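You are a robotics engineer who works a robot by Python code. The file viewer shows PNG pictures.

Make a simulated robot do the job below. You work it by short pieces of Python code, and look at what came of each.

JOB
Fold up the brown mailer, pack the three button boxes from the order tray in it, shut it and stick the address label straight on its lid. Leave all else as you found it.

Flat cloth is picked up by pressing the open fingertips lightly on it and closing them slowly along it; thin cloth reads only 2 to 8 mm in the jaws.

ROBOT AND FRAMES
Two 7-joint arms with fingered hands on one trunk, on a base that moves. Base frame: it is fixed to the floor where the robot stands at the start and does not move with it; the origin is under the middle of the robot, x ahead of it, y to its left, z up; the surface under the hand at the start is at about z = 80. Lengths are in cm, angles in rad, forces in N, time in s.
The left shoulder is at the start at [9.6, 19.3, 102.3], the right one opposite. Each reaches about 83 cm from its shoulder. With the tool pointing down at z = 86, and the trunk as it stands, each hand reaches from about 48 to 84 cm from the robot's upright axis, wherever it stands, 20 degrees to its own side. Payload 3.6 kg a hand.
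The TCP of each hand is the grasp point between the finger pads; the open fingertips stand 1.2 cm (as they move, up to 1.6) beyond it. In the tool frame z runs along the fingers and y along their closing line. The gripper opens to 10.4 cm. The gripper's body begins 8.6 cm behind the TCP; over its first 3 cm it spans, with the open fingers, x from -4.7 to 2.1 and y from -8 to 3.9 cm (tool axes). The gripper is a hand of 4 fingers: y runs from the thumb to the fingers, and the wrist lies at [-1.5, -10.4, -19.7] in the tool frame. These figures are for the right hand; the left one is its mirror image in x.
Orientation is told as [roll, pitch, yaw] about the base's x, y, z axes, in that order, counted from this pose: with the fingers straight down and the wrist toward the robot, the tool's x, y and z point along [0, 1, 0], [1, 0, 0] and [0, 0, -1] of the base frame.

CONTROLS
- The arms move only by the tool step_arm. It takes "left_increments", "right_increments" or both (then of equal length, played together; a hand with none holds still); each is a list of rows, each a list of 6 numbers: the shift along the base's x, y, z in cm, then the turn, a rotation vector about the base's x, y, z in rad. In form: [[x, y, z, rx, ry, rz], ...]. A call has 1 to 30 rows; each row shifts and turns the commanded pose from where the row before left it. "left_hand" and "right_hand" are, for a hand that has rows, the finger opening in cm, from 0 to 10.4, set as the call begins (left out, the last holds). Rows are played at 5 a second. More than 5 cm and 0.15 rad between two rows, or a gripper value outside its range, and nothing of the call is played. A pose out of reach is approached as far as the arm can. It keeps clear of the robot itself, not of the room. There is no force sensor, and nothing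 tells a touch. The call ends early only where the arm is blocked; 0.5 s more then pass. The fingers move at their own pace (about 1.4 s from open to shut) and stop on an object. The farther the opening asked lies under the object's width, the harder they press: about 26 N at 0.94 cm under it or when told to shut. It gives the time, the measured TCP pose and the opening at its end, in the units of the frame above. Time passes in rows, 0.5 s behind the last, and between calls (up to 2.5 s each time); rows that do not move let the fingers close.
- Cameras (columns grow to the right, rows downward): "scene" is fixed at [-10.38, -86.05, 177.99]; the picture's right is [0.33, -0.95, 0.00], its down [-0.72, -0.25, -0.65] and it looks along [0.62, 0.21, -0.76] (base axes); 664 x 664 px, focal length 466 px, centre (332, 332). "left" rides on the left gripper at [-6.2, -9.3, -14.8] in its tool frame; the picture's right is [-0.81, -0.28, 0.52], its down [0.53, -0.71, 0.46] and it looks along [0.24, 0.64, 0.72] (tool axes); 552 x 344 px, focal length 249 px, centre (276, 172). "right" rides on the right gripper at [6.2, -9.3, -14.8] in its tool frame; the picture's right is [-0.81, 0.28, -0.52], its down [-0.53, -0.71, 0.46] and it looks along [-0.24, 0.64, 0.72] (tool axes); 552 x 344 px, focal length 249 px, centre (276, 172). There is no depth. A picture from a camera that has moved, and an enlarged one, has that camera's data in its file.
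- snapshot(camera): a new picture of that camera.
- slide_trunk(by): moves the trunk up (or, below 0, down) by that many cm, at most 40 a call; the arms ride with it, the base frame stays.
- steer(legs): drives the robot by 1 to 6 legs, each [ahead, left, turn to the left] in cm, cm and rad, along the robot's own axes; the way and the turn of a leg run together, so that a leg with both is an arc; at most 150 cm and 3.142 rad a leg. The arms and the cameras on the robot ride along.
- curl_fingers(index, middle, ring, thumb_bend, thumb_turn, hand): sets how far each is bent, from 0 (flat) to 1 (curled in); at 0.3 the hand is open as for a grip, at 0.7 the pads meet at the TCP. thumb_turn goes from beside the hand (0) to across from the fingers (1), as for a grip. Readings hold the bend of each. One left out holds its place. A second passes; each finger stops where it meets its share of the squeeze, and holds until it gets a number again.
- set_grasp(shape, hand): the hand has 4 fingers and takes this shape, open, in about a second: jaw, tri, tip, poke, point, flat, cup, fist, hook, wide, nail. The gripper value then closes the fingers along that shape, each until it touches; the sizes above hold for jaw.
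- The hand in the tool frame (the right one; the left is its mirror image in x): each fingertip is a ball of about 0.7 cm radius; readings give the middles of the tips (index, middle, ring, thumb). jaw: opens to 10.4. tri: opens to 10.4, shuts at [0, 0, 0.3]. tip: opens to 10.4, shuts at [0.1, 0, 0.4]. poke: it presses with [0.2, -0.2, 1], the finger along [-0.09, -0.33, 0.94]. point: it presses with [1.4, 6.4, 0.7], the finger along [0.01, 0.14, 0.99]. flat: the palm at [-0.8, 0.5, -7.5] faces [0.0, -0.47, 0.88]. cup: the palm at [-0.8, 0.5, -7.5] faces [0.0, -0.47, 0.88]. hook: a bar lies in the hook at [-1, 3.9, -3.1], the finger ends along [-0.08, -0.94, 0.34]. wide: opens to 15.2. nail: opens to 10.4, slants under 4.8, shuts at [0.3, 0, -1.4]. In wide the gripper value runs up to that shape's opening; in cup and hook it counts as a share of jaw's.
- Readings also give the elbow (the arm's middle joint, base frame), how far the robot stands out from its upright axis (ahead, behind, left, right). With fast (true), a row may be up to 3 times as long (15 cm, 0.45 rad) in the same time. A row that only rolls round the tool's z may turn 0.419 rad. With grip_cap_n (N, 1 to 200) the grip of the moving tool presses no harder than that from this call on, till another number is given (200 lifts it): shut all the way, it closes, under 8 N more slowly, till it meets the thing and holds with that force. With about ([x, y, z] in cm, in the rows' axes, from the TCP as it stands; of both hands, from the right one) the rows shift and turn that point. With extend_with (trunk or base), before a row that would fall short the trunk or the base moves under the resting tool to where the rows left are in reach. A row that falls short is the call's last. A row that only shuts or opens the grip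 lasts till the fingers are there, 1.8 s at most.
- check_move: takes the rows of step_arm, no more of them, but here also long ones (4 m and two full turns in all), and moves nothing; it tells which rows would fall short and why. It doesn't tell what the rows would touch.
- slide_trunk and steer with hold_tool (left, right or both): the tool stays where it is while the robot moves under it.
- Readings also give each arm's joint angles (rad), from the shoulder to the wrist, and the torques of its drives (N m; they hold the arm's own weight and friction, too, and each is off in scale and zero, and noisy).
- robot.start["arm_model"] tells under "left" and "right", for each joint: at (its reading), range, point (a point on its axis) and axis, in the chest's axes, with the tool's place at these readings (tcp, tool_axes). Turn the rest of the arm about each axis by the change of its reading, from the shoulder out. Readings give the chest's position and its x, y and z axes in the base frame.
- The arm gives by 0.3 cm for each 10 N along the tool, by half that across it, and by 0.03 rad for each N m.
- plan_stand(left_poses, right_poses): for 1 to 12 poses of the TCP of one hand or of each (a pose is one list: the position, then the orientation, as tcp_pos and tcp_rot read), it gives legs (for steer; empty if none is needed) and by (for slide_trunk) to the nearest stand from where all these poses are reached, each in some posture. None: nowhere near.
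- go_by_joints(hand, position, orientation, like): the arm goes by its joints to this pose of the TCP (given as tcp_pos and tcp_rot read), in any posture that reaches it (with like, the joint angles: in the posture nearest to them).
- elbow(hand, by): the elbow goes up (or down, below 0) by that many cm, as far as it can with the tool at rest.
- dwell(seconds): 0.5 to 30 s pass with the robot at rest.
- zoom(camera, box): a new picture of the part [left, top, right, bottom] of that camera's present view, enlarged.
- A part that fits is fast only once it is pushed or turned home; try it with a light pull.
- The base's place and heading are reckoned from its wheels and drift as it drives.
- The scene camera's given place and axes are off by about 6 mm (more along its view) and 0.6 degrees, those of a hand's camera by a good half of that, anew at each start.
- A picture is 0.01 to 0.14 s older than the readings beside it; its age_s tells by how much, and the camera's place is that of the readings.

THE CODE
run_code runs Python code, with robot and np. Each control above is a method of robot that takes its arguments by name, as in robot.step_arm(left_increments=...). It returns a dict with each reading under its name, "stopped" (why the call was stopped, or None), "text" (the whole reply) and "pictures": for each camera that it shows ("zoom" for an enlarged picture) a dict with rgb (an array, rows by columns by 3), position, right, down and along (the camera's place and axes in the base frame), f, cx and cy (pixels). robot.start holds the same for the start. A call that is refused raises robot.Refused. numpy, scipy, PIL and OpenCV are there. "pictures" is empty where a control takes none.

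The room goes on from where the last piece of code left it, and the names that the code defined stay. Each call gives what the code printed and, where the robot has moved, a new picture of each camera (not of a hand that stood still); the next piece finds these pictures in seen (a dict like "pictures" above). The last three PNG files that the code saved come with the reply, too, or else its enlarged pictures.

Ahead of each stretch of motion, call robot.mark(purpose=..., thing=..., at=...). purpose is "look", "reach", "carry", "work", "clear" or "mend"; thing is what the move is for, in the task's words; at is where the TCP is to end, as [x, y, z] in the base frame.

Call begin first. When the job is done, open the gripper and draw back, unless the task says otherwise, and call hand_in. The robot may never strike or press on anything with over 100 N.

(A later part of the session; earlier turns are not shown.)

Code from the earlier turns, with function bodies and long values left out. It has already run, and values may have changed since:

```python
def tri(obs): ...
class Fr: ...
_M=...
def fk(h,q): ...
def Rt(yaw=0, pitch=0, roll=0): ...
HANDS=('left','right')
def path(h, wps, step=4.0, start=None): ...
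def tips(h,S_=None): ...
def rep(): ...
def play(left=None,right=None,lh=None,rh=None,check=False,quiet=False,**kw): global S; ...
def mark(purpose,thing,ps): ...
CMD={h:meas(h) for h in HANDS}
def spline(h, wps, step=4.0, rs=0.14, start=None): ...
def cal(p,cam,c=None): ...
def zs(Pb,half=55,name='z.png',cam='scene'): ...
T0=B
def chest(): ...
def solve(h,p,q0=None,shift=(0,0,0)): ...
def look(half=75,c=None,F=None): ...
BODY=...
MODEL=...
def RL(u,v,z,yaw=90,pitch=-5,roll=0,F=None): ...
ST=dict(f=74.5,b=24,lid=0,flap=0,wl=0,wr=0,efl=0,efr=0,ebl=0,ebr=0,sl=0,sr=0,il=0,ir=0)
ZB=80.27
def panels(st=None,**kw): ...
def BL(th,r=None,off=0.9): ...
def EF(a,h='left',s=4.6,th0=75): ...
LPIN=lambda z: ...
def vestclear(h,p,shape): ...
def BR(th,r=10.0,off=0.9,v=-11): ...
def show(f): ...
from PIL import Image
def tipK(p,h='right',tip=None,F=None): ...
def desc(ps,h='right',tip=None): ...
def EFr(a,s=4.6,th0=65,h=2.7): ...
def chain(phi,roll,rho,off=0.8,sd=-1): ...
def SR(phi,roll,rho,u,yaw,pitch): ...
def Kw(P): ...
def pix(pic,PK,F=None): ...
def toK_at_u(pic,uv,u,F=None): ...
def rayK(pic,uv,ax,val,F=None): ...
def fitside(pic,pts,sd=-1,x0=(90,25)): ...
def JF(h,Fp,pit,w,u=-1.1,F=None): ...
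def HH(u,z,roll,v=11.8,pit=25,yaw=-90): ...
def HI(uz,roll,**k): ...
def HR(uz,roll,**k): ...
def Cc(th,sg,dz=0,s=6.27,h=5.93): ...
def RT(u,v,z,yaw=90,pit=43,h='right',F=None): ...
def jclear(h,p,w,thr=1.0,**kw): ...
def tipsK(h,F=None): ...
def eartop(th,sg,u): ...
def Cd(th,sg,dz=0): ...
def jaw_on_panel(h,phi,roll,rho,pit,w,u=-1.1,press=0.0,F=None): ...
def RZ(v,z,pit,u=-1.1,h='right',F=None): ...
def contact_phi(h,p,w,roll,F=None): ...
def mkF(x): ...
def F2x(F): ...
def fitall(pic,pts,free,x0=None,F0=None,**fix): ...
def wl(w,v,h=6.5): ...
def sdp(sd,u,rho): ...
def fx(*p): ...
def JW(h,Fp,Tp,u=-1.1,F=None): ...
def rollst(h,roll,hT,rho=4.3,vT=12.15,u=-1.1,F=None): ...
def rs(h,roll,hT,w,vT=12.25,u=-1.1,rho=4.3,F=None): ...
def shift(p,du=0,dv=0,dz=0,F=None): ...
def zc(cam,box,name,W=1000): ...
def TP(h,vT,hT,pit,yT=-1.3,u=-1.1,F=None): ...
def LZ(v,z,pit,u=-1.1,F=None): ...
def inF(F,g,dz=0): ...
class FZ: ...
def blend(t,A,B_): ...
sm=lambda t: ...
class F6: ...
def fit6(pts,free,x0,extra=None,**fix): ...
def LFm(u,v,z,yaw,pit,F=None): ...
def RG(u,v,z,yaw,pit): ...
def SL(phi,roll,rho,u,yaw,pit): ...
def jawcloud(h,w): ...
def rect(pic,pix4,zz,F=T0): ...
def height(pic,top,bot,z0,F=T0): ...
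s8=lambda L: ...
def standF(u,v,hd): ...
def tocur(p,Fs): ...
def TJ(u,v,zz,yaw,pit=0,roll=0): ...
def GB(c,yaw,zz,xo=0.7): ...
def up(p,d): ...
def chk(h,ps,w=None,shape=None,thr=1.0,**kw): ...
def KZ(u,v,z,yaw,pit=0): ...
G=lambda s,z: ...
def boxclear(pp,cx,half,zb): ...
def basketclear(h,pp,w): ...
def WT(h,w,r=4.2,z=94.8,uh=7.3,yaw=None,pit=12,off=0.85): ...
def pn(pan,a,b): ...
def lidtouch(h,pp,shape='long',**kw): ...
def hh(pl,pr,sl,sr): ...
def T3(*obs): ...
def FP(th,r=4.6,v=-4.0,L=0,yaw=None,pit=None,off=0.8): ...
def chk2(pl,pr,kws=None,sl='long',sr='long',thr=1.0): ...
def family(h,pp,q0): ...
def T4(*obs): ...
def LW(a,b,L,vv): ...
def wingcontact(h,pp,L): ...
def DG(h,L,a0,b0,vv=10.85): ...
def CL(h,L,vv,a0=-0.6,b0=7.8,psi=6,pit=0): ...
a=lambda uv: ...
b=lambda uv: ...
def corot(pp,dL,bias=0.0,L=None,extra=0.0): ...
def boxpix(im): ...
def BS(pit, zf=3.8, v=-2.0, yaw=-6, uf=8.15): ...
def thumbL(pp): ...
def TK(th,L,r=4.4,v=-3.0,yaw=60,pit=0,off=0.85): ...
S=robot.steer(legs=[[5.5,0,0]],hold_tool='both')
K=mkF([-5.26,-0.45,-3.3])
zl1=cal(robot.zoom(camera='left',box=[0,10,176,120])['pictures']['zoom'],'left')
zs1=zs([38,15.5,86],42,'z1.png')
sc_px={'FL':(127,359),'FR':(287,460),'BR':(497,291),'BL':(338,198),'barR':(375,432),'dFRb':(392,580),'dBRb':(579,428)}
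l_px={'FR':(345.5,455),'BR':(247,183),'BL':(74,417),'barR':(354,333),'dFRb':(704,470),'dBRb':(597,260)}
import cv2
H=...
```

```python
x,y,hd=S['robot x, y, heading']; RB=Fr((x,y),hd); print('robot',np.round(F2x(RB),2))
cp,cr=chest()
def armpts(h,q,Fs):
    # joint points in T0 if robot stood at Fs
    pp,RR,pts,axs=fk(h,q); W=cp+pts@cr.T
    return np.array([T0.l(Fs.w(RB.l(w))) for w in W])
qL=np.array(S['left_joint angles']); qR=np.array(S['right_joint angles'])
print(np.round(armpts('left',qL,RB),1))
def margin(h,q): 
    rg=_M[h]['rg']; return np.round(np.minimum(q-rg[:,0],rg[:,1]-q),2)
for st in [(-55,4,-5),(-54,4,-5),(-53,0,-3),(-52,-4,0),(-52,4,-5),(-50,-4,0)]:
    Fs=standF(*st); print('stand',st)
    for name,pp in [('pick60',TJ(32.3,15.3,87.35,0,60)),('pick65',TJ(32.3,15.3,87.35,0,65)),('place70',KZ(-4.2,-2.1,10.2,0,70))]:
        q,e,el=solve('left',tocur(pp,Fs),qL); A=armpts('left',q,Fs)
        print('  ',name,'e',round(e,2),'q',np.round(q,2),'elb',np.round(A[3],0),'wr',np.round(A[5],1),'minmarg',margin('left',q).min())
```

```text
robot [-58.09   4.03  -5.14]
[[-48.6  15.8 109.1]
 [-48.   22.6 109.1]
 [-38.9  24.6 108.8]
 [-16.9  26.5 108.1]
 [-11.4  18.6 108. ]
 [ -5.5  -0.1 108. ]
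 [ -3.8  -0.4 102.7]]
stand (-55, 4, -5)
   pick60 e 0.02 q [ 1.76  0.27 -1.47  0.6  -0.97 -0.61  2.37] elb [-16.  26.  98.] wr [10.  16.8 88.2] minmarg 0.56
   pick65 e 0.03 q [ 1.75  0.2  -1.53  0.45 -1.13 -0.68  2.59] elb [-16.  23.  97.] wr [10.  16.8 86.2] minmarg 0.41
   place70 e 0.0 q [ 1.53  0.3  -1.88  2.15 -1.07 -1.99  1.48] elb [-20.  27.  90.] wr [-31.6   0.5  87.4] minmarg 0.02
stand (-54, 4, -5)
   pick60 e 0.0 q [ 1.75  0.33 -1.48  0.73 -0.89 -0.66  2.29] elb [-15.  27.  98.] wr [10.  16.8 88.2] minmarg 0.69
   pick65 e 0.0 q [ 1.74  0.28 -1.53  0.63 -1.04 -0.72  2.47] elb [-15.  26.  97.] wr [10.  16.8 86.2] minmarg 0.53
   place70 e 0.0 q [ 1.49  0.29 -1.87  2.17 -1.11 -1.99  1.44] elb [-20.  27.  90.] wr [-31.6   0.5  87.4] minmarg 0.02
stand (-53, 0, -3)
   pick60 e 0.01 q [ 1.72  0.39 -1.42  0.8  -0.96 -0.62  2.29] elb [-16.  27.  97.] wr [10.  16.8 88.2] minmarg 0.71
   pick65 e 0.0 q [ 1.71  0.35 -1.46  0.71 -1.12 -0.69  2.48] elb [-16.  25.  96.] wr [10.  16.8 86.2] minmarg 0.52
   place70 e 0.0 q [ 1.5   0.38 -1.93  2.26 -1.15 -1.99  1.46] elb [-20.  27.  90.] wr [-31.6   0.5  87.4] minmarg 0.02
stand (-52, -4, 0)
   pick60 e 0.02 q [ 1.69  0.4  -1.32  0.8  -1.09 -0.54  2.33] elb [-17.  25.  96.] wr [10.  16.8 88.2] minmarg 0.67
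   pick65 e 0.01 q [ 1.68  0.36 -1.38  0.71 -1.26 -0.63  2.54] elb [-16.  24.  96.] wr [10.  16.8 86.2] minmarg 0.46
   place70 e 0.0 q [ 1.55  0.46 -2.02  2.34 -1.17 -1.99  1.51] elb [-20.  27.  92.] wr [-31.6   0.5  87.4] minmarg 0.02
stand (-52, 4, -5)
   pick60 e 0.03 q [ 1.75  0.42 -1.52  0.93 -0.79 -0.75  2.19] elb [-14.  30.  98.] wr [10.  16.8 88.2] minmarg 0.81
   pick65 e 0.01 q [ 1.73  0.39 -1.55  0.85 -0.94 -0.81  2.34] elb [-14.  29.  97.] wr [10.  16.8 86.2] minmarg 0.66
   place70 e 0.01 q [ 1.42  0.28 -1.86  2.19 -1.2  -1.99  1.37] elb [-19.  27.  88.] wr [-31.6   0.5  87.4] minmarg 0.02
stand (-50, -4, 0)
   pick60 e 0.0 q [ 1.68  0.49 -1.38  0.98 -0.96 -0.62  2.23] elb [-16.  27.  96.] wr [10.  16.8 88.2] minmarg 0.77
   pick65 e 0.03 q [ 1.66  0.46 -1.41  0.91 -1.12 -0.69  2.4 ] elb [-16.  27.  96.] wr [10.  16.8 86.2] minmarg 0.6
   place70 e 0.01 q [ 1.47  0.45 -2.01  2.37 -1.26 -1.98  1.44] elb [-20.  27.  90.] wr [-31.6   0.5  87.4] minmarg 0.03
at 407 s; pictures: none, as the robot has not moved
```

```python
ST['lid']=90; ST['flap']=88
pr=path('right',[(RL(-5.5,-4.0,ZB+7.6,62,-15),2.6),(RL(-5.5,-4.0,ZB+6.3,62,-15),0.7)])
pr+= [pr[-1]]*2
chk2([CMD['left']],pr[:3],sl='jaw',sr='lt')
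mark('work','lid of the mailer',pr)
play(right=pr)
print(tipsK('left'),tipsK('right'))
zc('right',[190,0,410,220],'z2.png',900); zc('left',[300,150,552,344],'z3.png',900)
```

```text
0 [13. -4. 85.] 0.0 107 {'b': (0.4, 21), 'lid': (-0.5, 40)} | [-5. -4. 88.] 0.0 108 {'lid': (-0.0, 49), 'flap': (0.5, 49)} 2.6
1 [13. -4. 85.] 0.0 107 {'b': (0.4, 21), 'lid': (-0.5, 40)} | [-5. -4. 87.] 0.0 108 {'lid': (-0.7, 49), 'wr': (0.7, 18), 'flap': (0.2, 48), 'ir': (0.9, 18)} 2.6
2 [13. -4. 85.] 0.0 107 {'b': (0.4, 21), 'lid': (-0.5, 40)} | [-5. -4. 87.] 0.0 108 {'f': (0.7, 18), 'efr': (0.6, 18), 'lid': (-0.8, 48), 'wr': (0.2, 18), 'flap': (-0.0, 46), 'sr': (0.5, 18), 'ir': (0.3, 18)} 2.6
[ 2.11  0.31 -1.56  1.5   1.24 -1.42  1.12] [ 2.11  0.97 -1.54  2.1   1.54 -1.2   0.02]
t 408.7 stopped None
left jaw open 10.0 tcp [-2.31 -2.4  85.93] err [-0.   -0.19  0.2 ] rerr [-0.18  0.2  -0.21] elb [-17.31  26.51 108.37]
   idx [ 2.78 -3.98 83.84] thb [-7.91 -1.37 87.77] tool [-0.62, 5.69, 0.34] [-0.02, -5.98, 0.03] q [ 2.11  0.31 -1.56  1.49  1.24 -1.42  1.11]
right fingers open 9.15 tcp [-15.17 -13.07  86.87] err [-0.06  0.05  0.1 ] rerr [ 0.61 -0.3  -0.14] elb [-33.5  -41.68 108.35]
   idx [-11.06  -4.    86.98] thb [-15.57 -13.55  86.97] tool [1.22, 9.55, -2.55] [0.09, -0.62, 0.06] q [ 2.1   0.97 -1.52  2.1   1.54 -1.19  0.02]
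[[8.23, -3.06, 3.57], [8.61, -1.47, 3.35], [8.99, 0.22, 3.78], [-2.59, -1.07, 7.5]] [[-5.58, -3.88, 6.71], [-8.07, -12.93, 12.3], [-6.65, -13.77, 12.95], [-9.54, -13.67, 6.7]]
at 409 s; pictures: scene, right, left, z2.png, z3.png
```

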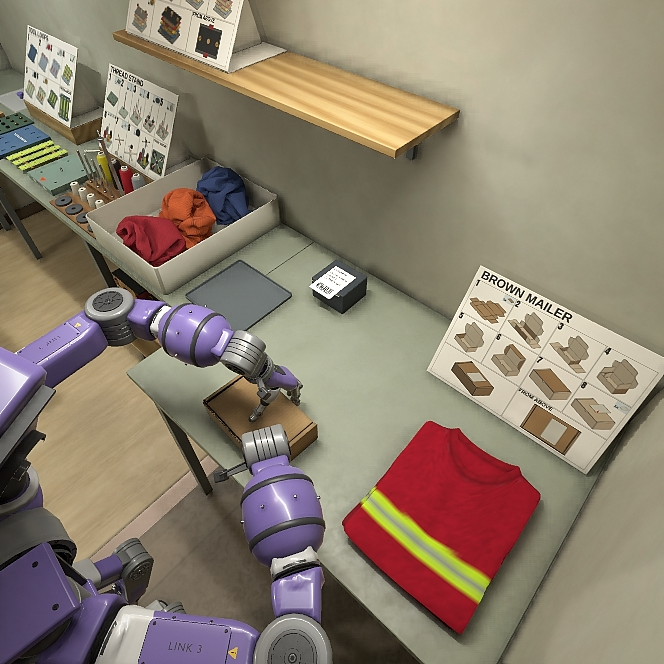

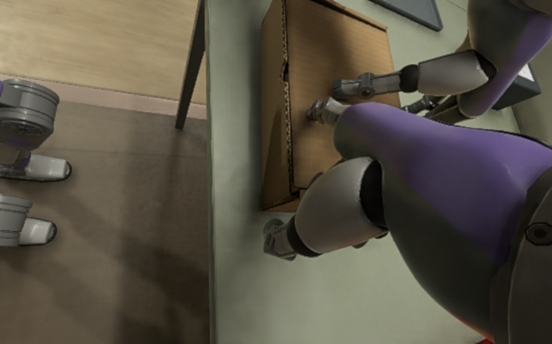

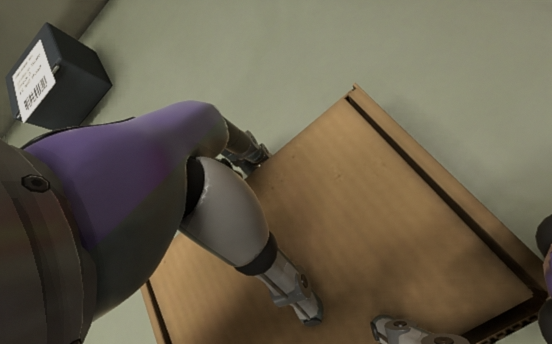

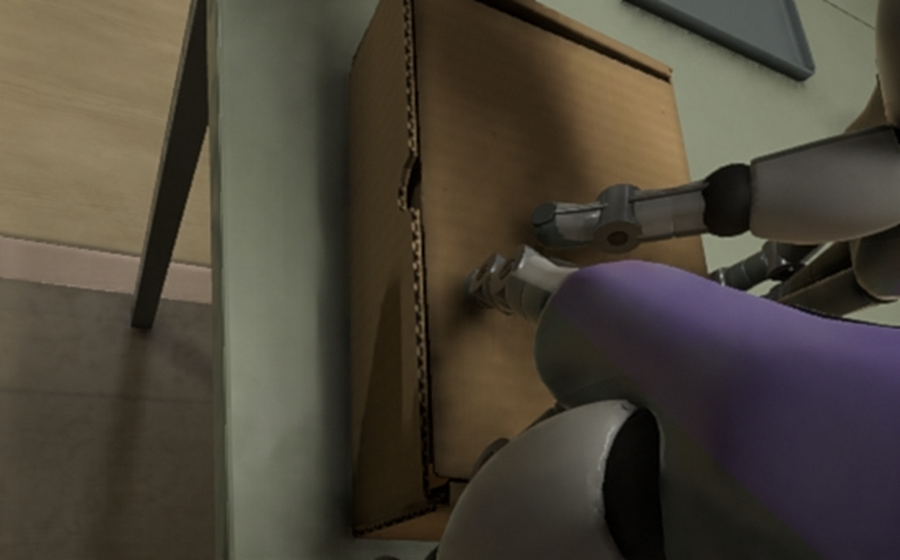

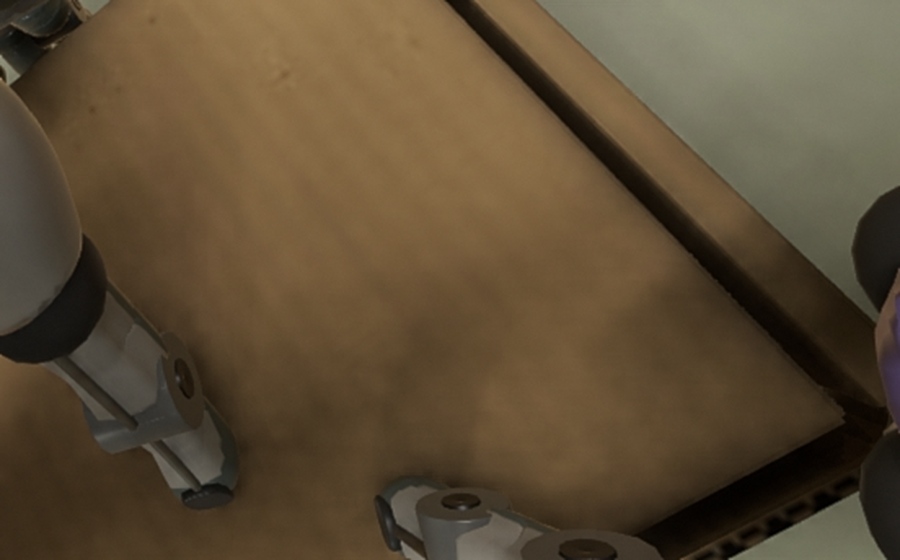

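```python
print(np.array(BODY).round(1).tolist())
l0=CMD['left']
l1=(l0[0]+K.R@np.array([0.9,0,3.0]),l0[1])
l2=(l0[0]+K.R@np.array([2.5,0.8,7.5]),K.R@Rt(-6,-10))
l3=TJ(13,9,99,-3,25)
l4=TJ(23,15.3,93.5,0,55)
pl=spline('left',[l1,l2,l3,l4],step=3.5)
pr=spline('right',[RL(-5.5,-4.2,ZB+8.5,62,-15),RL(-4.5,-10,ZB+12,66,-15),RL(-3,-17,ZB+12,70,-15)],step=2.5)
print(len(pl),len(pr))
chk('left',pl,w=10.4,thr=1.5)
MODEL['jaw']=jawcloud('left',10.4)
chk2(pl,pr,sl='jaw',sr='lt')
play(left=pl,right=pr,check=True);
```

```text
[[0.6, -3.2, -11.0, 1.7], [0.6, -1.7, -9.7, 1.7], [0.6, -0.2, -8.3, 1.7], [0.6, 1.3, -7.0, 1.7], [-1.2, -3.2, -11.0, 1.7], [-1.2, -1.7, -9.7, 1.7], [-1.2, -0.2, -8.3, 1.7], [-1.2, 1.3, -7.0, 1.7], [-3.0, -3.2, -11.0, 1.7], [-3.0, -1.7, -9.7, 1.7], [-3.0, -0.2, -8.3, 1.7], [-3.0, 1.3, -7.0, 1.7], [-1.5, -5.5, -13.2, 3.6], [-1.5, -7.1, -15.3, 3.6], [-1.5, -10.4, -19.7, 5.3], [7.0, -10.3, -16.0, 2.3]]
12 7
0 [ 4.  -1.6 88.8] e 0.0 q [ 2.16  0.3  -1.53  1.46  1.28 -1.45  1.08] elb [-17.  26. 110.] ({'b': (1.2, 21), 'lid': (1.2, 21)}, 5.8)
1 [ 4.9 -1.1 92.1] e 0.0 q [ 2.21  0.33 -1.52  1.51  1.25 -1.46  1.11] elb [-17.  27. 111.] ({}, 9.6)
2 [ 6.4 -0.3 94.1] e 0.0 q [ 2.25  0.37 -1.52  1.56  1.18 -1.44  1.15] elb [-17.  28. 112.] ({}, 12.2)
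3 [ 8.3  1.4 95.7] e 0.0 q [ 2.27  0.42 -1.53  1.61  1.09 -1.4   1.18] elb [-18.  30. 113.] ({}, 14.4)
4 [10.5  3.6 97.1] e 0.0 q [ 2.28  0.48 -1.54  1.65  0.99 -1.36  1.2 ] elb [-18.  32. 113.] ({}, 15.3)
5 [13.   6.1 98.1] e 0.0 q [ 2.28  0.54 -1.55  1.66  0.88 -1.29  1.21] elb [-19.  34. 113.] ({}, 15.7)
6 [15.5  8.6 98.8] e 0.0 q [ 2.26  0.59 -1.57  1.67  0.76 -1.22  1.24] elb [-19.  35. 112.] ({}, 15.7)
7 [17.9 10.6 99. ] e 0.0 q [ 2.23  0.63 -1.58  1.66  0.61 -1.14  1.29] elb [-20.  36. 111.] ({}, 15.4)
8 [20.2 12.4 98.5] e 0.0 q [ 2.18  0.66 -1.6   1.64  0.42 -1.07  1.38] elb [-20.  37. 110.] ({}, 14.3)
9 [22.5 14.1 97.4] e 0.01 q [ 2.1   0.67 -1.61  1.59  0.18 -0.99  1.5 ] elb [-20.  37. 108.] ({}, 12.5)
10 [24.9 15.8 95.7] e 0.01 q [ 2.    0.65 -1.6   1.49 -0.08 -0.92  1.65] elb [-20.  37. 105.] ({}, 10.3)
11 [27.3 17.4 93.5] e 0.02 q [ 1.9   0.61 -1.57  1.33 -0.39 -0.85  1.86] elb [-20.  36. 102.] ({}, 7.7)
0 [14. -4. 88.] 0.0 109 {} | [-6. -4. 89.] 0.0 109 {} 3.6
1 [15. -3. 92.] 0.0 111 {} | [-5. -6. 91.] 0.0 109 {} 5.6
2 [16. -2. 95.] 0.0 112 {} | [-5. -8. 92.] 0.0 110 {} 8.5
3 [18. -0. 98.] 0.0 112 {} | [ -4. -10.  92.] 0.0 110 {} 12.4
4 [ 20.   2. 100.] 0.0 112 {} | [ -4. -12.  92.] 0.0 109 {} 16.5
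5 [ 22.   5. 102.] 0.0 112 {} | [ -4. -15.  92.] 0.0 109 {} 20.5
6 [ 24.   7. 104.] 0.0 112 {} | [ -3. -17.  92.] 0.0 109 {} 23.0
7 [ 25.  10. 105.] 0.0 111 {} | [ -3. -17.  92.] 0.0 109 {} 23.6
8 [ 27.  11. 106.] 0.0 109 {} | [ -3. -17.  92.] 0.0 109 {} 23.5
9 [ 28.  13. 105.] 0.0 107 {} | [ -3. -17.  92.] 0.0 109 {} 23.6
10 [ 30.  15. 104.] 0.0 105 {} | [ -3. -17.  92.] 0.0 109 {} 24.2
11 [ 31.  16. 103.] 0.0 102 {} | [ -3. -17.  92.] 0.0 109 {} 25.5
[ 1.9   0.61 -1.57  1.33 -0.39 -0.85  1.86] [ 2.17  1.15 -1.43  1.78  1.83 -1.41 -0.62]
12 rows: every row is in reach
left fingertips at the last pose, as now bent (base frame): [[71.5, -51.0, 98.2], [72.3, -49.5, 98.2], [72.7, -47.9, 98.4], [65.4, -47.6, 88.7]]
right fingertips at the last pose, as now bent (base frame): [[26.0, -65.9, 92.5], [20.7, -73.6, 98.2], [21.8, -74.8, 98.8], [19.0, -73.8, 92.6]]
at 409 s; pictures: scene
```

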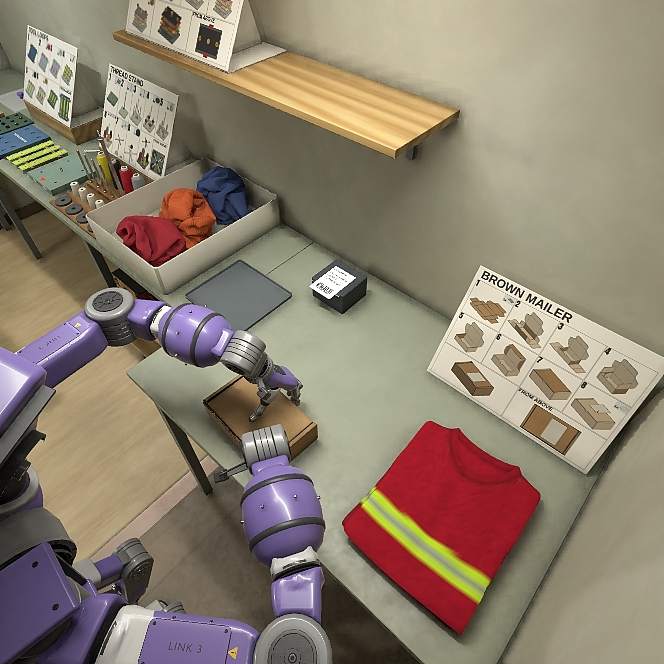

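```python
mark('clear','lid of the mailer',pl[:4])
play(left=pl[:4],right=pr)
pl_rest=pl[4:]
z=look(50)
zc('right',[150,0,450,250],'z2.png',900)
```

```text
t 410.7 stopped None
left jaw open 10.0 tcp [ 3.06  0.38 95.76] err [-0.   -0.06  0.07] rerr [-0.11 -0.07 -0.11] elb [-17.73  29.65 112.86]
   idx [ 8.62 -0.99 95.41] thb [-2.86  1.16 95.74] tool [-0.62, 5.69, 0.34] [-0.02, -5.98, 0.03] q [ 2.26  0.41 -1.53  1.61  1.09 -1.4   1.18]
right fingers open 9.22 tcp [-12.36 -26.68  92.49] err [-0.28  0.05  0.02] rerr [ 0.13 -0.11 -0.32] elb [-38.84 -44.38 109.87]
   idx [ -9.46 -17.06  92.43] thb [-12.69 -27.21  92.59] tool [1.2, 9.66, -2.5] [0.09, -0.62, 0.06] q [ 2.16  1.16 -1.43  1.79  1.83 -1.4  -0.61]
at 411 s; pictures: scene, right, left, z1.png, z2.png
```

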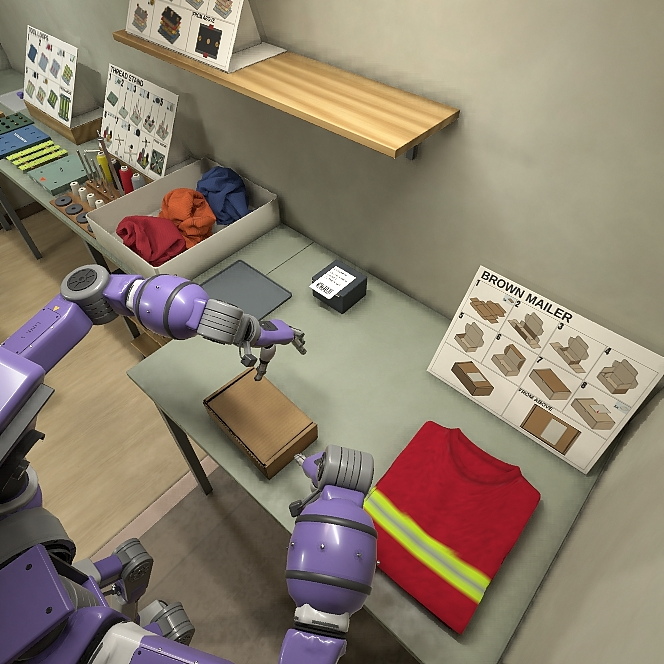

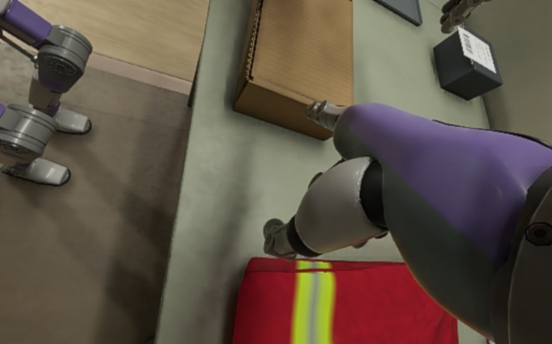

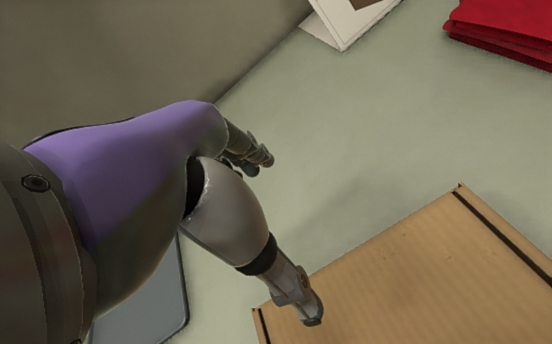

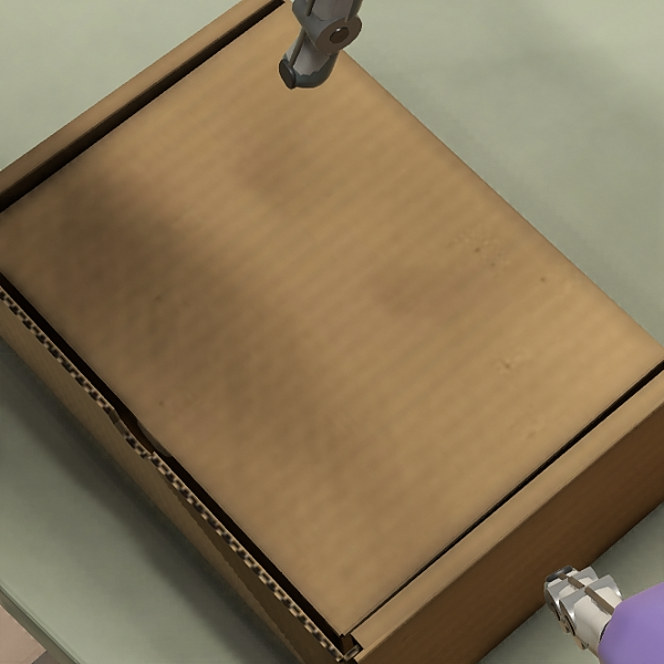

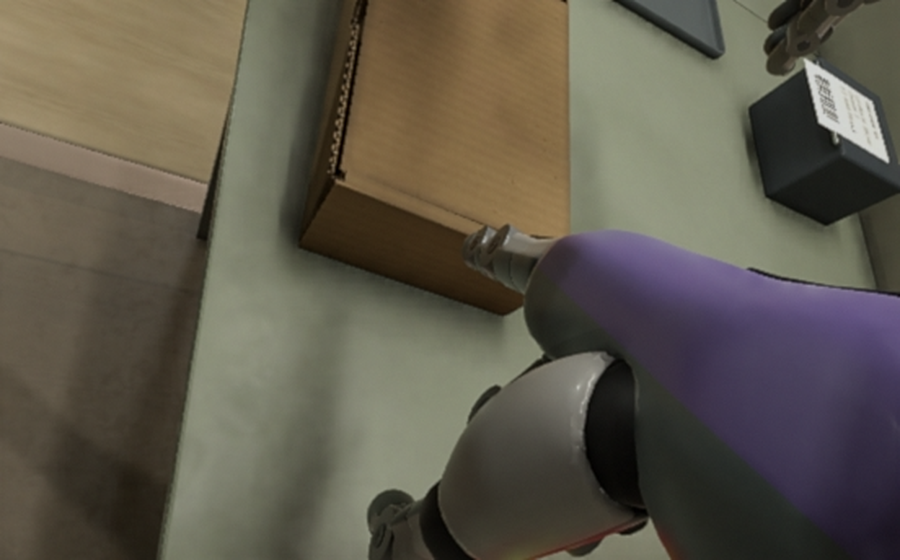

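```python
zb=look(68)
im=Image.fromarray(zb['rgb']).resize((1328,1328),Image.LANCZOS); im.save('z1.png')
for name,p in dict(FLt=(-7.27,11.3,ZB+6.55),BLt=(7.27,11.3,ZB+6.55),BRt=(7.27,-11.3,ZB+6.55),FRt=(-7.27,-11.3,ZB+6.55),FRb=(-7.27,-11.3,ZB),BRb=(7.27,-11.3,ZB)).items(): print(name,np.round(pix(zb,p)*2))
```

```text
FLt [108. 497.]
BLt [594. 148.]
BRt [1216.  715.]
FRt [ 720. 1142.]
FRb [ 752. 1270.]
BRb [1224.  854.]
at 411 s; pictures: z1.png
```

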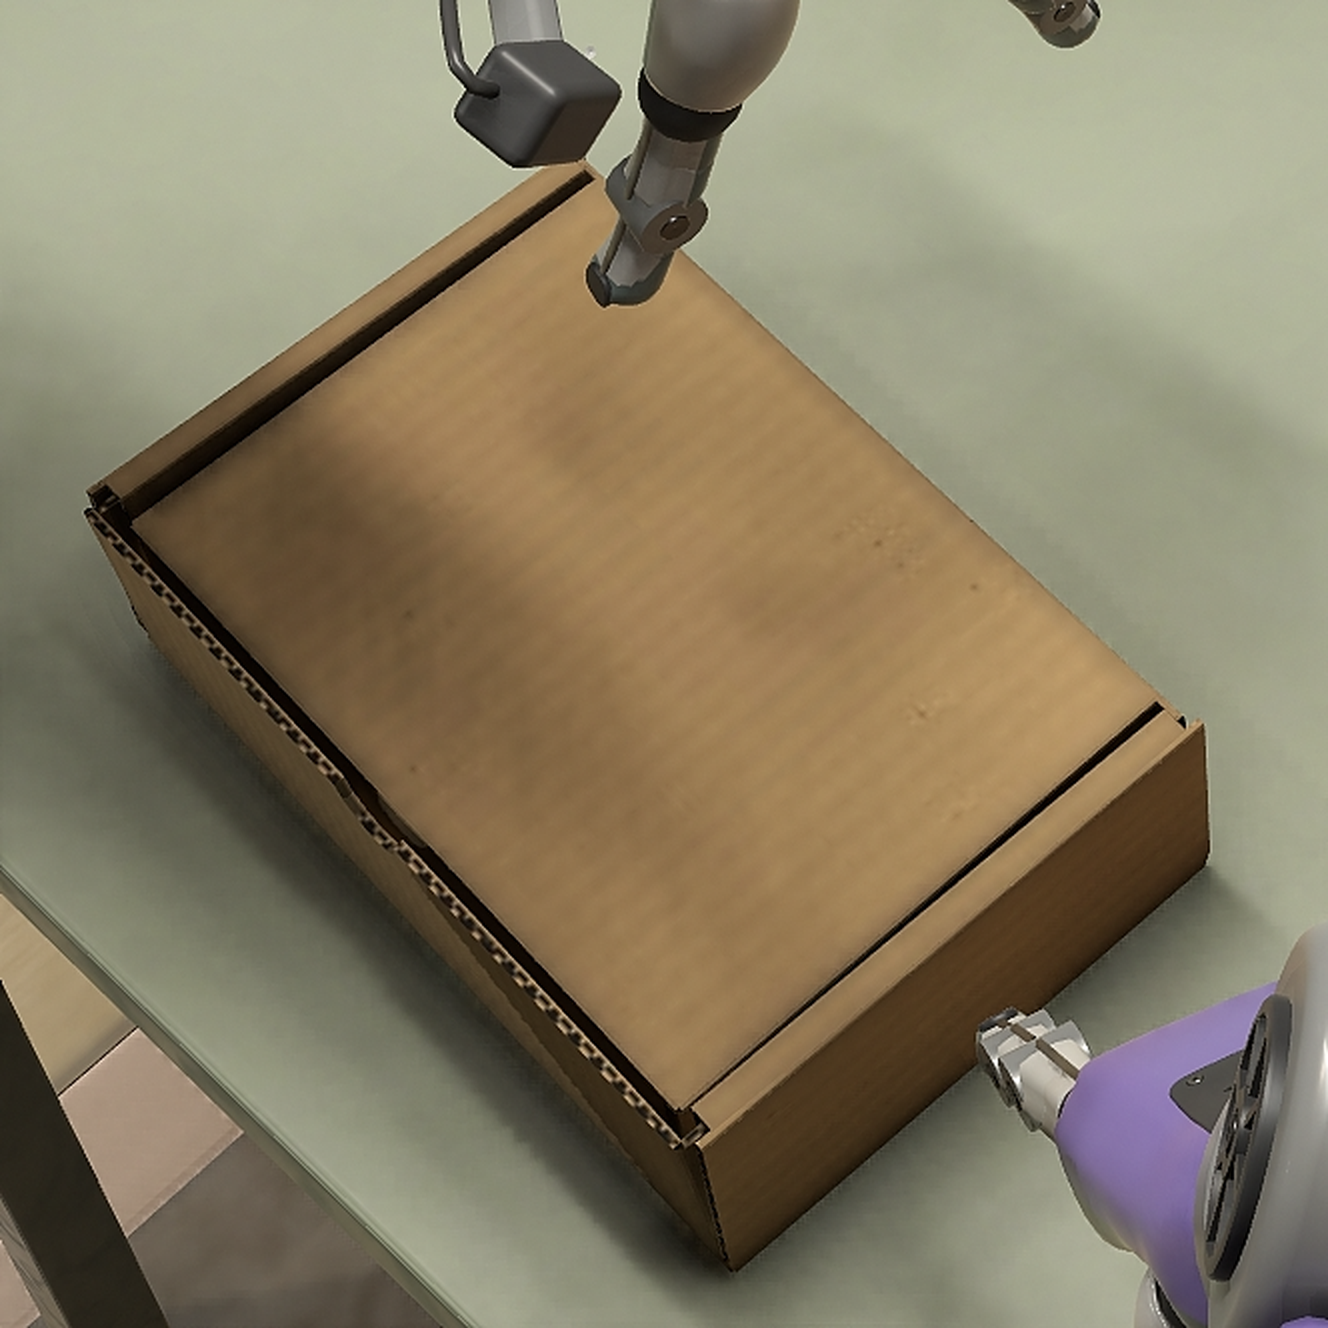

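```python
def cK(p): return lambda P: np.array(p,float)
def lidp(a,b):
    def g(P):
        o,ex,ey,_=panels(b=90,lid=P['lid'])['lid']; return o+a*ex+b*ey+np.array([0,0,0.12])
    return g
pts=[(cK((-7.27,11.4,ZB+6.6)),(44,245.5)),(cK((7.27,-11.4,ZB+6.6)),(601.5,360.5)),(cK((-7.27,-11.4,ZB+6.6)),(351.5,574)),(cK((-7.27,-11.4,ZB-0.05)),(366.5,636)),(cK((7.27,-11.4,ZB-0.05)),(604.5,431)),
     (lidp(10.2,13.85),(65.5,262)),(lidp(10.2,0.1),(297,89.5)),(lidp(-10.2,0.1),(580,351)),(lidp(-10.2,13.85),(340,555))]
Ksc=fitall(zb,pts,{'lid':92})
print('old K',np.round(F2x(K),2))
mark('reach','address label',pl_rest)
play(left=pl_rest)
S=robot.set_grasp(shape='tri',hand='left'); rep(); print(S['left_fingertips'],S['left_bend'])
```

```text
T0 [-5.64 -0.18 -3.49] {'lid': np.float64(92.1)} res [-1.2, 2.4, -2.2, 0.7, -2.3, 0.7, -0.3, 3.2, -0.9, 0.7, 4.4, -0.3, 1.6, 0.1, -2.3, -3.6, 3.4, -3.1]
old K [-5.26 -0.45 -3.3 ]
t 412.8 stopped None
left jaw open 10.04 tcp [22.98 15.35 93.69] err [-0.02  0.05  0.19] rerr [ 0.23  0.22 -0.29] elb [-20.63  35.7  102.26]
   idx [26.54 14.7  98.14] thb [19.55 15.37 88.79] tool [-0.62, 5.69, 0.34] [-0.02, -5.98, 0.03] q [ 1.88  0.61 -1.55  1.32 -0.39 -0.84  1.84]
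right fingers open 9.18 tcp [-12.21 -26.7   92.53] err [-0.13  0.04  0.06] rerr [ 0.13 -0.11 -0.32] elb [-38.47 -44.31 109.97]
   idx [ -9.31 -17.07  92.47] thb [-12.54 -27.22  92.63] tool [1.2, 9.66, -2.5] [0.09, -0.62, 0.06] q [ 2.15  1.15 -1.43  1.79  1.83 -1.4  -0.61]
t 413.7 stopped None
left tri open 9.74 tcp [22.98 15.33 93.72] err [-0.02  0.03  0.22] rerr [ 0.17  0.17 -0.15] elb [-20.48  35.54 102.07]
   idx [26.55 14.38 98.3 ] thb [19.78 15.32 88.74] tool [-0.93, 5.8, 0.28] [-0.03, -5.91, 0.25] q [ 1.88  0.61 -1.55  1.32 -0.39 -0.84  1.84]
right fingers open 9.18 tcp [-12.21 -26.7   92.54] err [-0.13  0.04  0.07] rerr [ 0.13 -0.11 -0.32] elb [-38.47 -44.31 109.97]
   idx [ -9.31 -17.07  92.48] thb [-12.54 -27.22  92.64] tool [1.2, 9.66, -2.5] [0.09, -0.62, 0.06] q [ 2.15  1.15 -1.43  1.79  1.83 -1.4  -0.61]
[[-0.93, 5.8, 0.28], [0.82, 5.93, 0.34], [2.55, -0.63, -5.07], [-0.03, -5.91, 0.25]] [0.3, 0.3, 0.93, 0.34, 0.98]
at 414 s; pictures: scene, left
```

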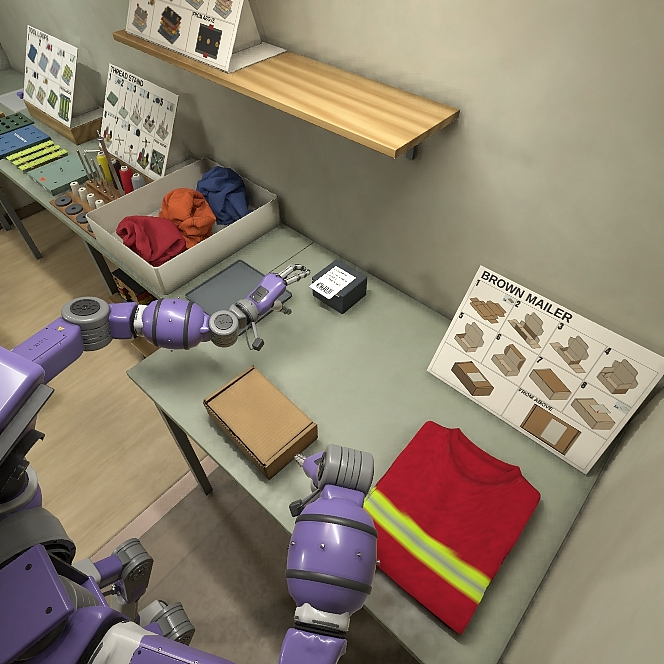

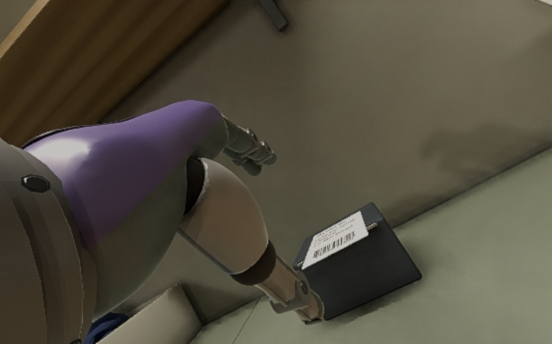

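```python
robot.mark(purpose='reach',thing='address label',at=[float(x) for x in TJ(27.2,15.0,93.5,0,55)[0]])
S=robot.steer(legs=[[4.2,0,0]])
for h in HANDS: CMD[h]=(CMD[h][0]+RB.R@np.array([4.2,0,0]),CMD[h][1])
x,y,hd=S['robot x, y, heading']; RB2=Fr((x,y),hd); print(np.round(F2x(RB2),2)); rep()
zl2=cal(robot.zoom(camera='left',box=[270,180,450,292])['pictures']['zoom'],'left')
Image.fromarray(zl2['rgb']).resize((1104,688),Image.LANCZOS).save('z2.png')
```

```text
[-54.06   3.69  -5.2 ]
t 415.3 stopped None
left tri open 9.66 tcp [27.04 14.94 93.74] err [-0.15  0.01  0.24] rerr [ 0.2   0.22 -0.1 ] elb [-16.46  35.24 102.24]
   idx [30.63 14.04 98.46] thb [23.62 14.99 88.77] tool [-0.88, 5.93, 0.21] [0.03, -6.03, 0.08] q [ 1.88  0.61 -1.55  1.32 -0.39 -0.84  1.84]
right fingers open 9.23 tcp [ -8.16 -27.14  92.54] err [-0.27 -0.04  0.07] rerr [ 0.13 -0.11 -0.32] elb [-34.57 -44.81 110.03]
   idx [ -5.26 -17.52  92.48] thb [ -8.49 -27.67  92.64] tool [1.2, 9.66, -2.5] [0.09, -0.62, 0.06] q [ 2.15  1.15 -1.43  1.79  1.83 -1.4  -0.61]
at 415 s; pictures: scene, right, left, z2.png
```

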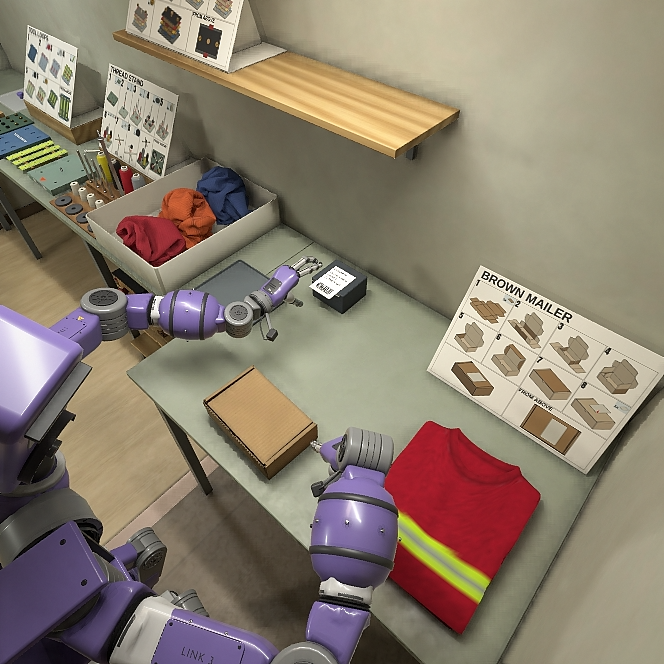

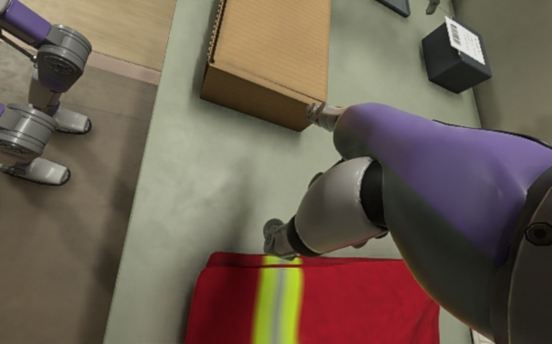

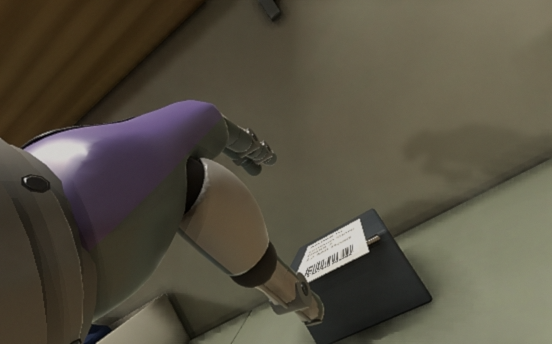

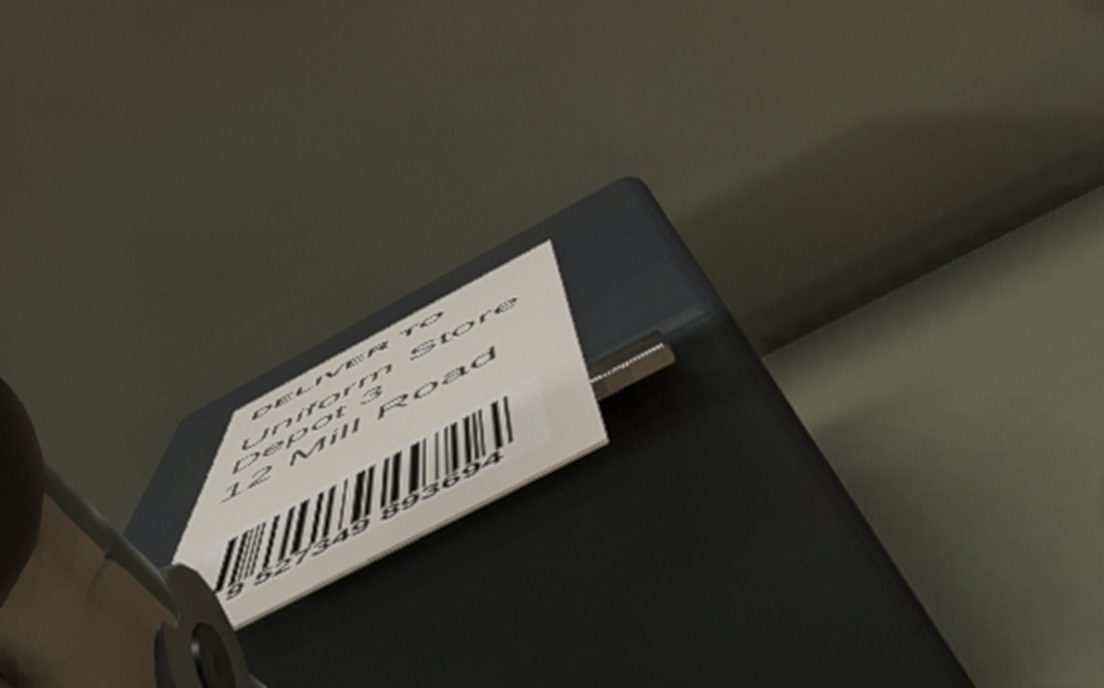

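```python
l2_px={'FR':(608,441),'BR':(551,240),'BL':(234,410)}
for k in l2_px:
    a=(zl2,l2_px[k][0]/2,l2_px[k][1]/2)
    X,e=tri([(zs1,*sc_px[k]),a]); X2,e2=tri([(zl1,l_px[k][0]/2,l_px[k][1]/2),a])
    print(k,'scene+near',np.round(T0.l(X),2),np.round(e,2),' far+near',np.round(T0.l(X2),2),np.round(e2,2))
for zz in (87.2,87.4,87.6): print(zz,[rayK(zl2,np.array(l2_px[k])/2,2,zz,F=T0).tolist() for k in l2_px],rayK(zl2,(118,314),2,zz,F=T0))
print('cam',np.round(T0.l(zl2['position']),1))
pl=spline('left',[TJ(28.3,15.2,89.5,0.4,61),TJ(30.0,15.3,87.6,0.4,63),TJ(32.4,15.3,87.45,0.4,63)],step=2.0)
chk('left',pl,w=4.5,thr=2.5)
play(left=pl,check=True);
```

```text
FR scene+near [30.74 11.2  87.67] [0.26 0.26]  far+near [30.63 11.   87.53] [0.01 0.01]
BR scene+near [42.05 11.25 87.73] [0.28 0.28]  far+near [42.15 11.04 87.55] [0.02 0.02]
BL scene+near [42.06 18.83 87.74] [0.31 0.31]  far+near [41.94 18.52 87.63] [0.02 0.02]
87.2 [[31.61, 11.1, 87.2], [43.64, 11.14, 87.2], [43.83, 19.1, 87.2]] [31.6  17.04 87.2 ]
87.4 [[31.03, 11.04, 87.4], [42.74, 11.08, 87.4], [42.92, 18.82, 87.4]] [31.02 16.82 87.4 ]
87.6 [[30.45, 10.98, 87.6], [41.84, 11.02, 87.6], [42.02, 18.54, 87.6]] [30.44 16.6  87.6 ]
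cam [10.1  8.8 94.6]
0 [31.8 17.3 91.6] e 0.0 q [ 1.82  0.57 -1.54  1.25 -0.54 -0.85  1.95] elb [-16.  34. 100.] ({}, 7.9)
1 [32.4 17.5 89.9] e 0.0 q [ 1.77  0.53 -1.54  1.16 -0.68 -0.84  2.07] elb [-16.  33.  99.] ({'sl': (2.5, 14)}, 5.2)
2 [33.3 17.7 88.3] e 0.0 q [ 1.74  0.47 -1.54  1.03 -0.79 -0.83  2.19] elb [-16.  31.  98.] ({'b': (2.4, 14), 'ebl': (2.4, 14), 'sl': (2.2, 14)}, 2.9)
3 [34.8 17.8 87.5] e 0.01 q [ 1.74  0.4  -1.55  0.87 -0.88 -0.79  2.3 ] elb [-16.  29.  98.] ({}, 1.8)
4 [36.7 17.9 87.5] e 0.02 q [ 1.76  0.3  -1.57  0.66 -0.95 -0.71  2.43] elb [-15.  26.  98.] ({}, 1.7)
5 rows: every row is in reach
left fingertips at the last pose, as now bent (base frame): [[79.4, -54.6, 92.7], [80.1, -53.1, 92.7], [73.2, -48.3, 89.5], [74.6, -51.6, 82.2]]
at 417 s; pictures: scene
```

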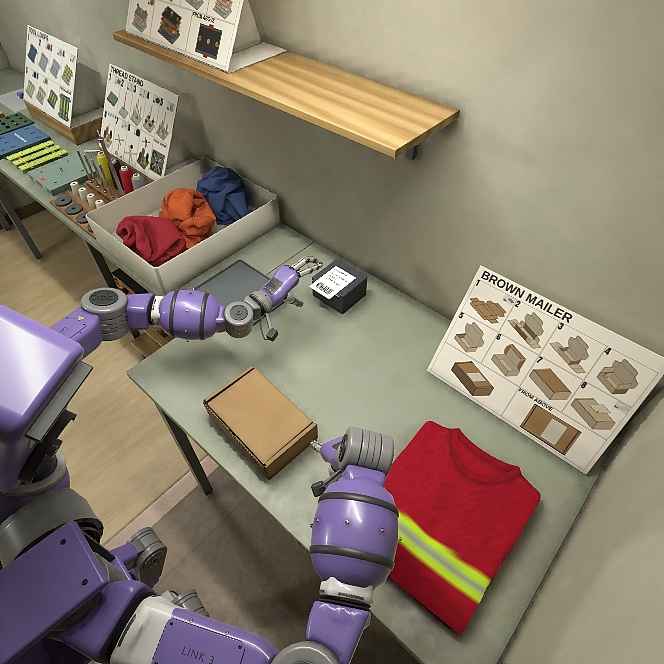

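```python
pl=spline('left',[TJ(28.2,14.85,89.5,0.4,60),TJ(29.9,14.85,87.6,0.4,62),TJ(32.05,14.85,87.42,0.4,62)],step=1.6)
mark('reach','address label',pl)
play(left=pl,lh=3.5)
print(S['left_fingertips'],tips('left'))
zc('left',[200,100,440,250],'z2.png',1100)
zs([34,15,87],45,'z1.png');
```

```text
t 419.4 stopped None
left tri open 3.46 tcp [31.94 14.87 87.41] err [-0.11  0.02 -0.01] rerr [ 0.08  0.46 -0.29] elb [-15.17  27.05  97.74]
   idx [33.41 13.95 89.3 ] thb [30.97 14.93 85.07] tool [-0.92, 2.36, 0.39] [0.06, -2.52, 0.27] q [ 1.75  0.33 -1.52  0.73 -0.91 -0.7   2.33]
right fingers open 9.32 tcp [ -7.96 -27.08  92.47] err [-0.07  0.03 -0.  ] rerr [ 0.13 -0.11 -0.32] elb [-34.57 -44.81 110.03]
   idx [ -4.93 -17.27  92.47] thb [ -8.29 -27.61  92.57] tool [1.16, 9.86, -2.61] [0.09, -0.62, 0.06] q [ 2.16  1.15 -1.43  1.79  1.83 -1.4  -0.61]
[[-0.92, 2.36, 0.39], [0.94, 2.49, 0.38], [2.43, -0.66, -5.56], [0.06, -2.52, 0.27]] [[33.41 13.95 89.3 ]
 [33.46 15.81 89.42]
 [26.73 17.28 89.48]
 [30.97 14.93 85.07]]
at 419 s; pictures: scene, left, z2.png, z1.png
```

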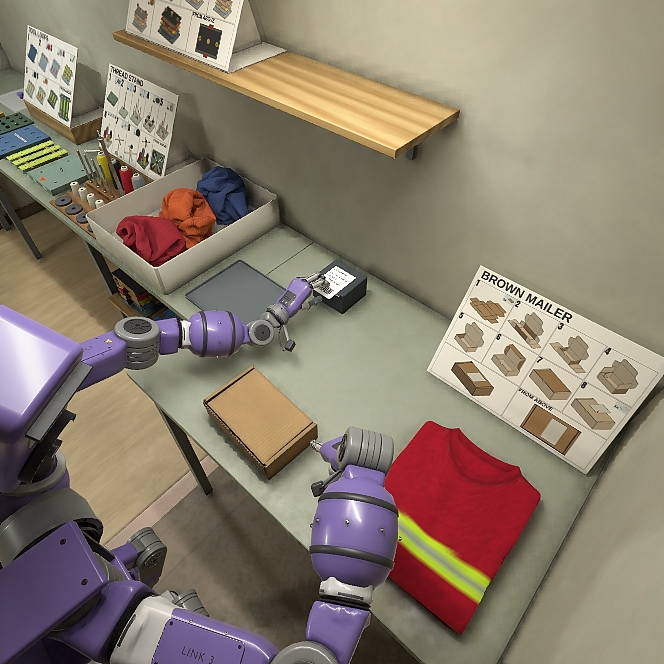

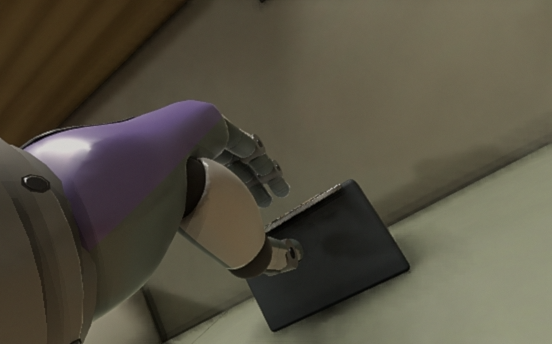

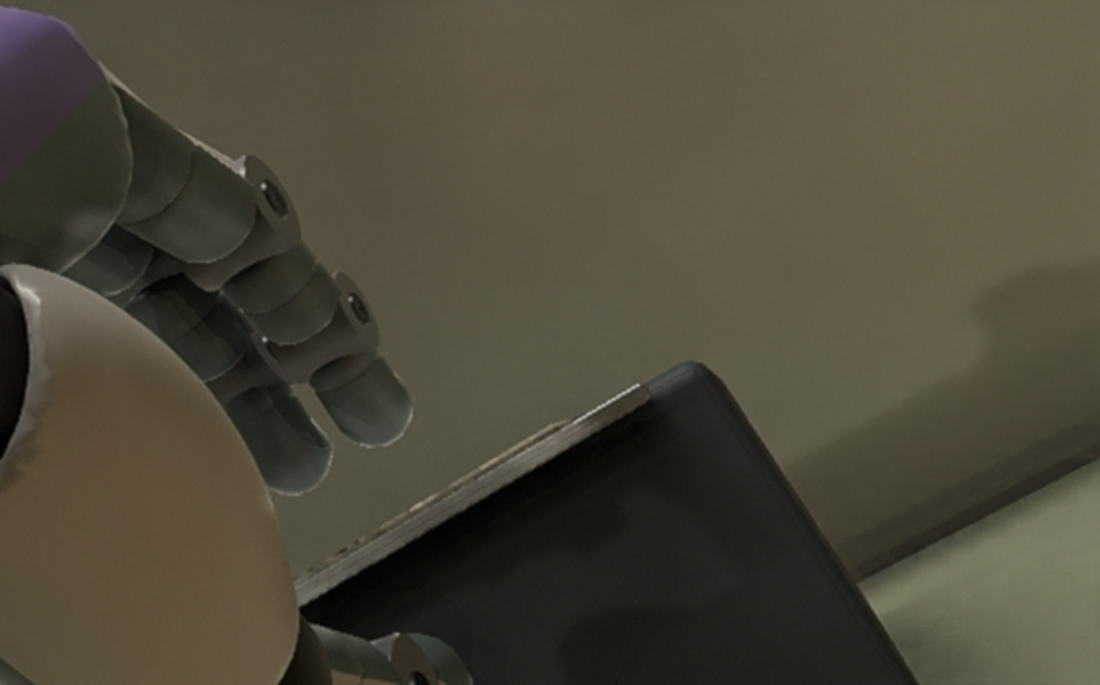

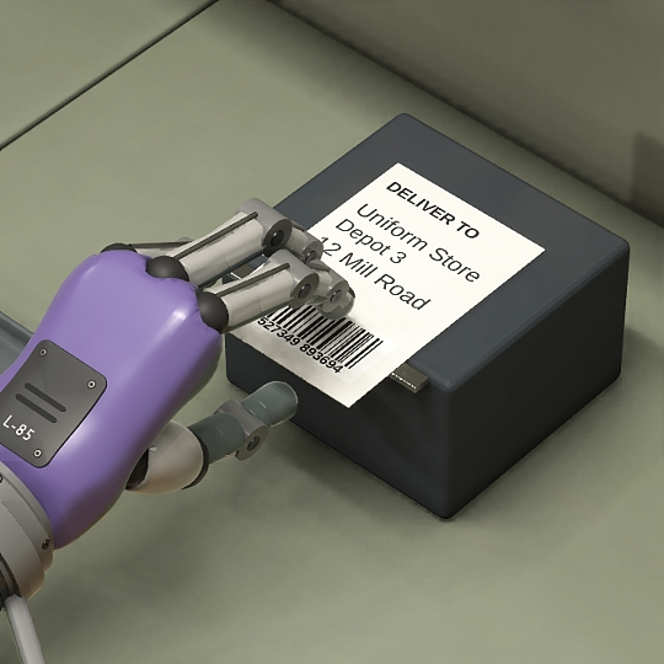

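```python
zr,s_=zc('left',[200,100,440,250],'z2.png',1100); zr=cal(zr,'left')
print('FR at u=30.65',rayK(zr,np.array((567,421))/s_,0,30.65,F=T0),' at v=11',rayK(zr,np.array((567,421))/s_,1,11.0,F=T0))
print('bar end',rayK(zr,np.array((640,385))/s_,0,33.6,F=T0))
z=zs([34,15,87],45,None)
print('thumb by scene',rayK(z,(281,399),2,85.07,F=T0),'robot',tips('left')[3])
print('index by scene',rayK(z,(339,303),2,89.3,F=T0),'robot',tips('left')[0])
print('label FR by scene',rayK(z,(348,407),2,87.45,F=T0))
```

```text
FR at u=30.65 [30.65 10.82 87.21]  at v=11 [31.98 11.   87.28]
bar end [33.6   9.93 87.27]
thumb by scene [31.37 15.5  85.07] robot [30.97 14.93 85.07]
index by scene [33.5  14.37 89.3 ] robot [33.41 13.95 89.3 ]
label FR by scene [31.03 11.69 87.45]
at 419 s; pictures: z2.png
```

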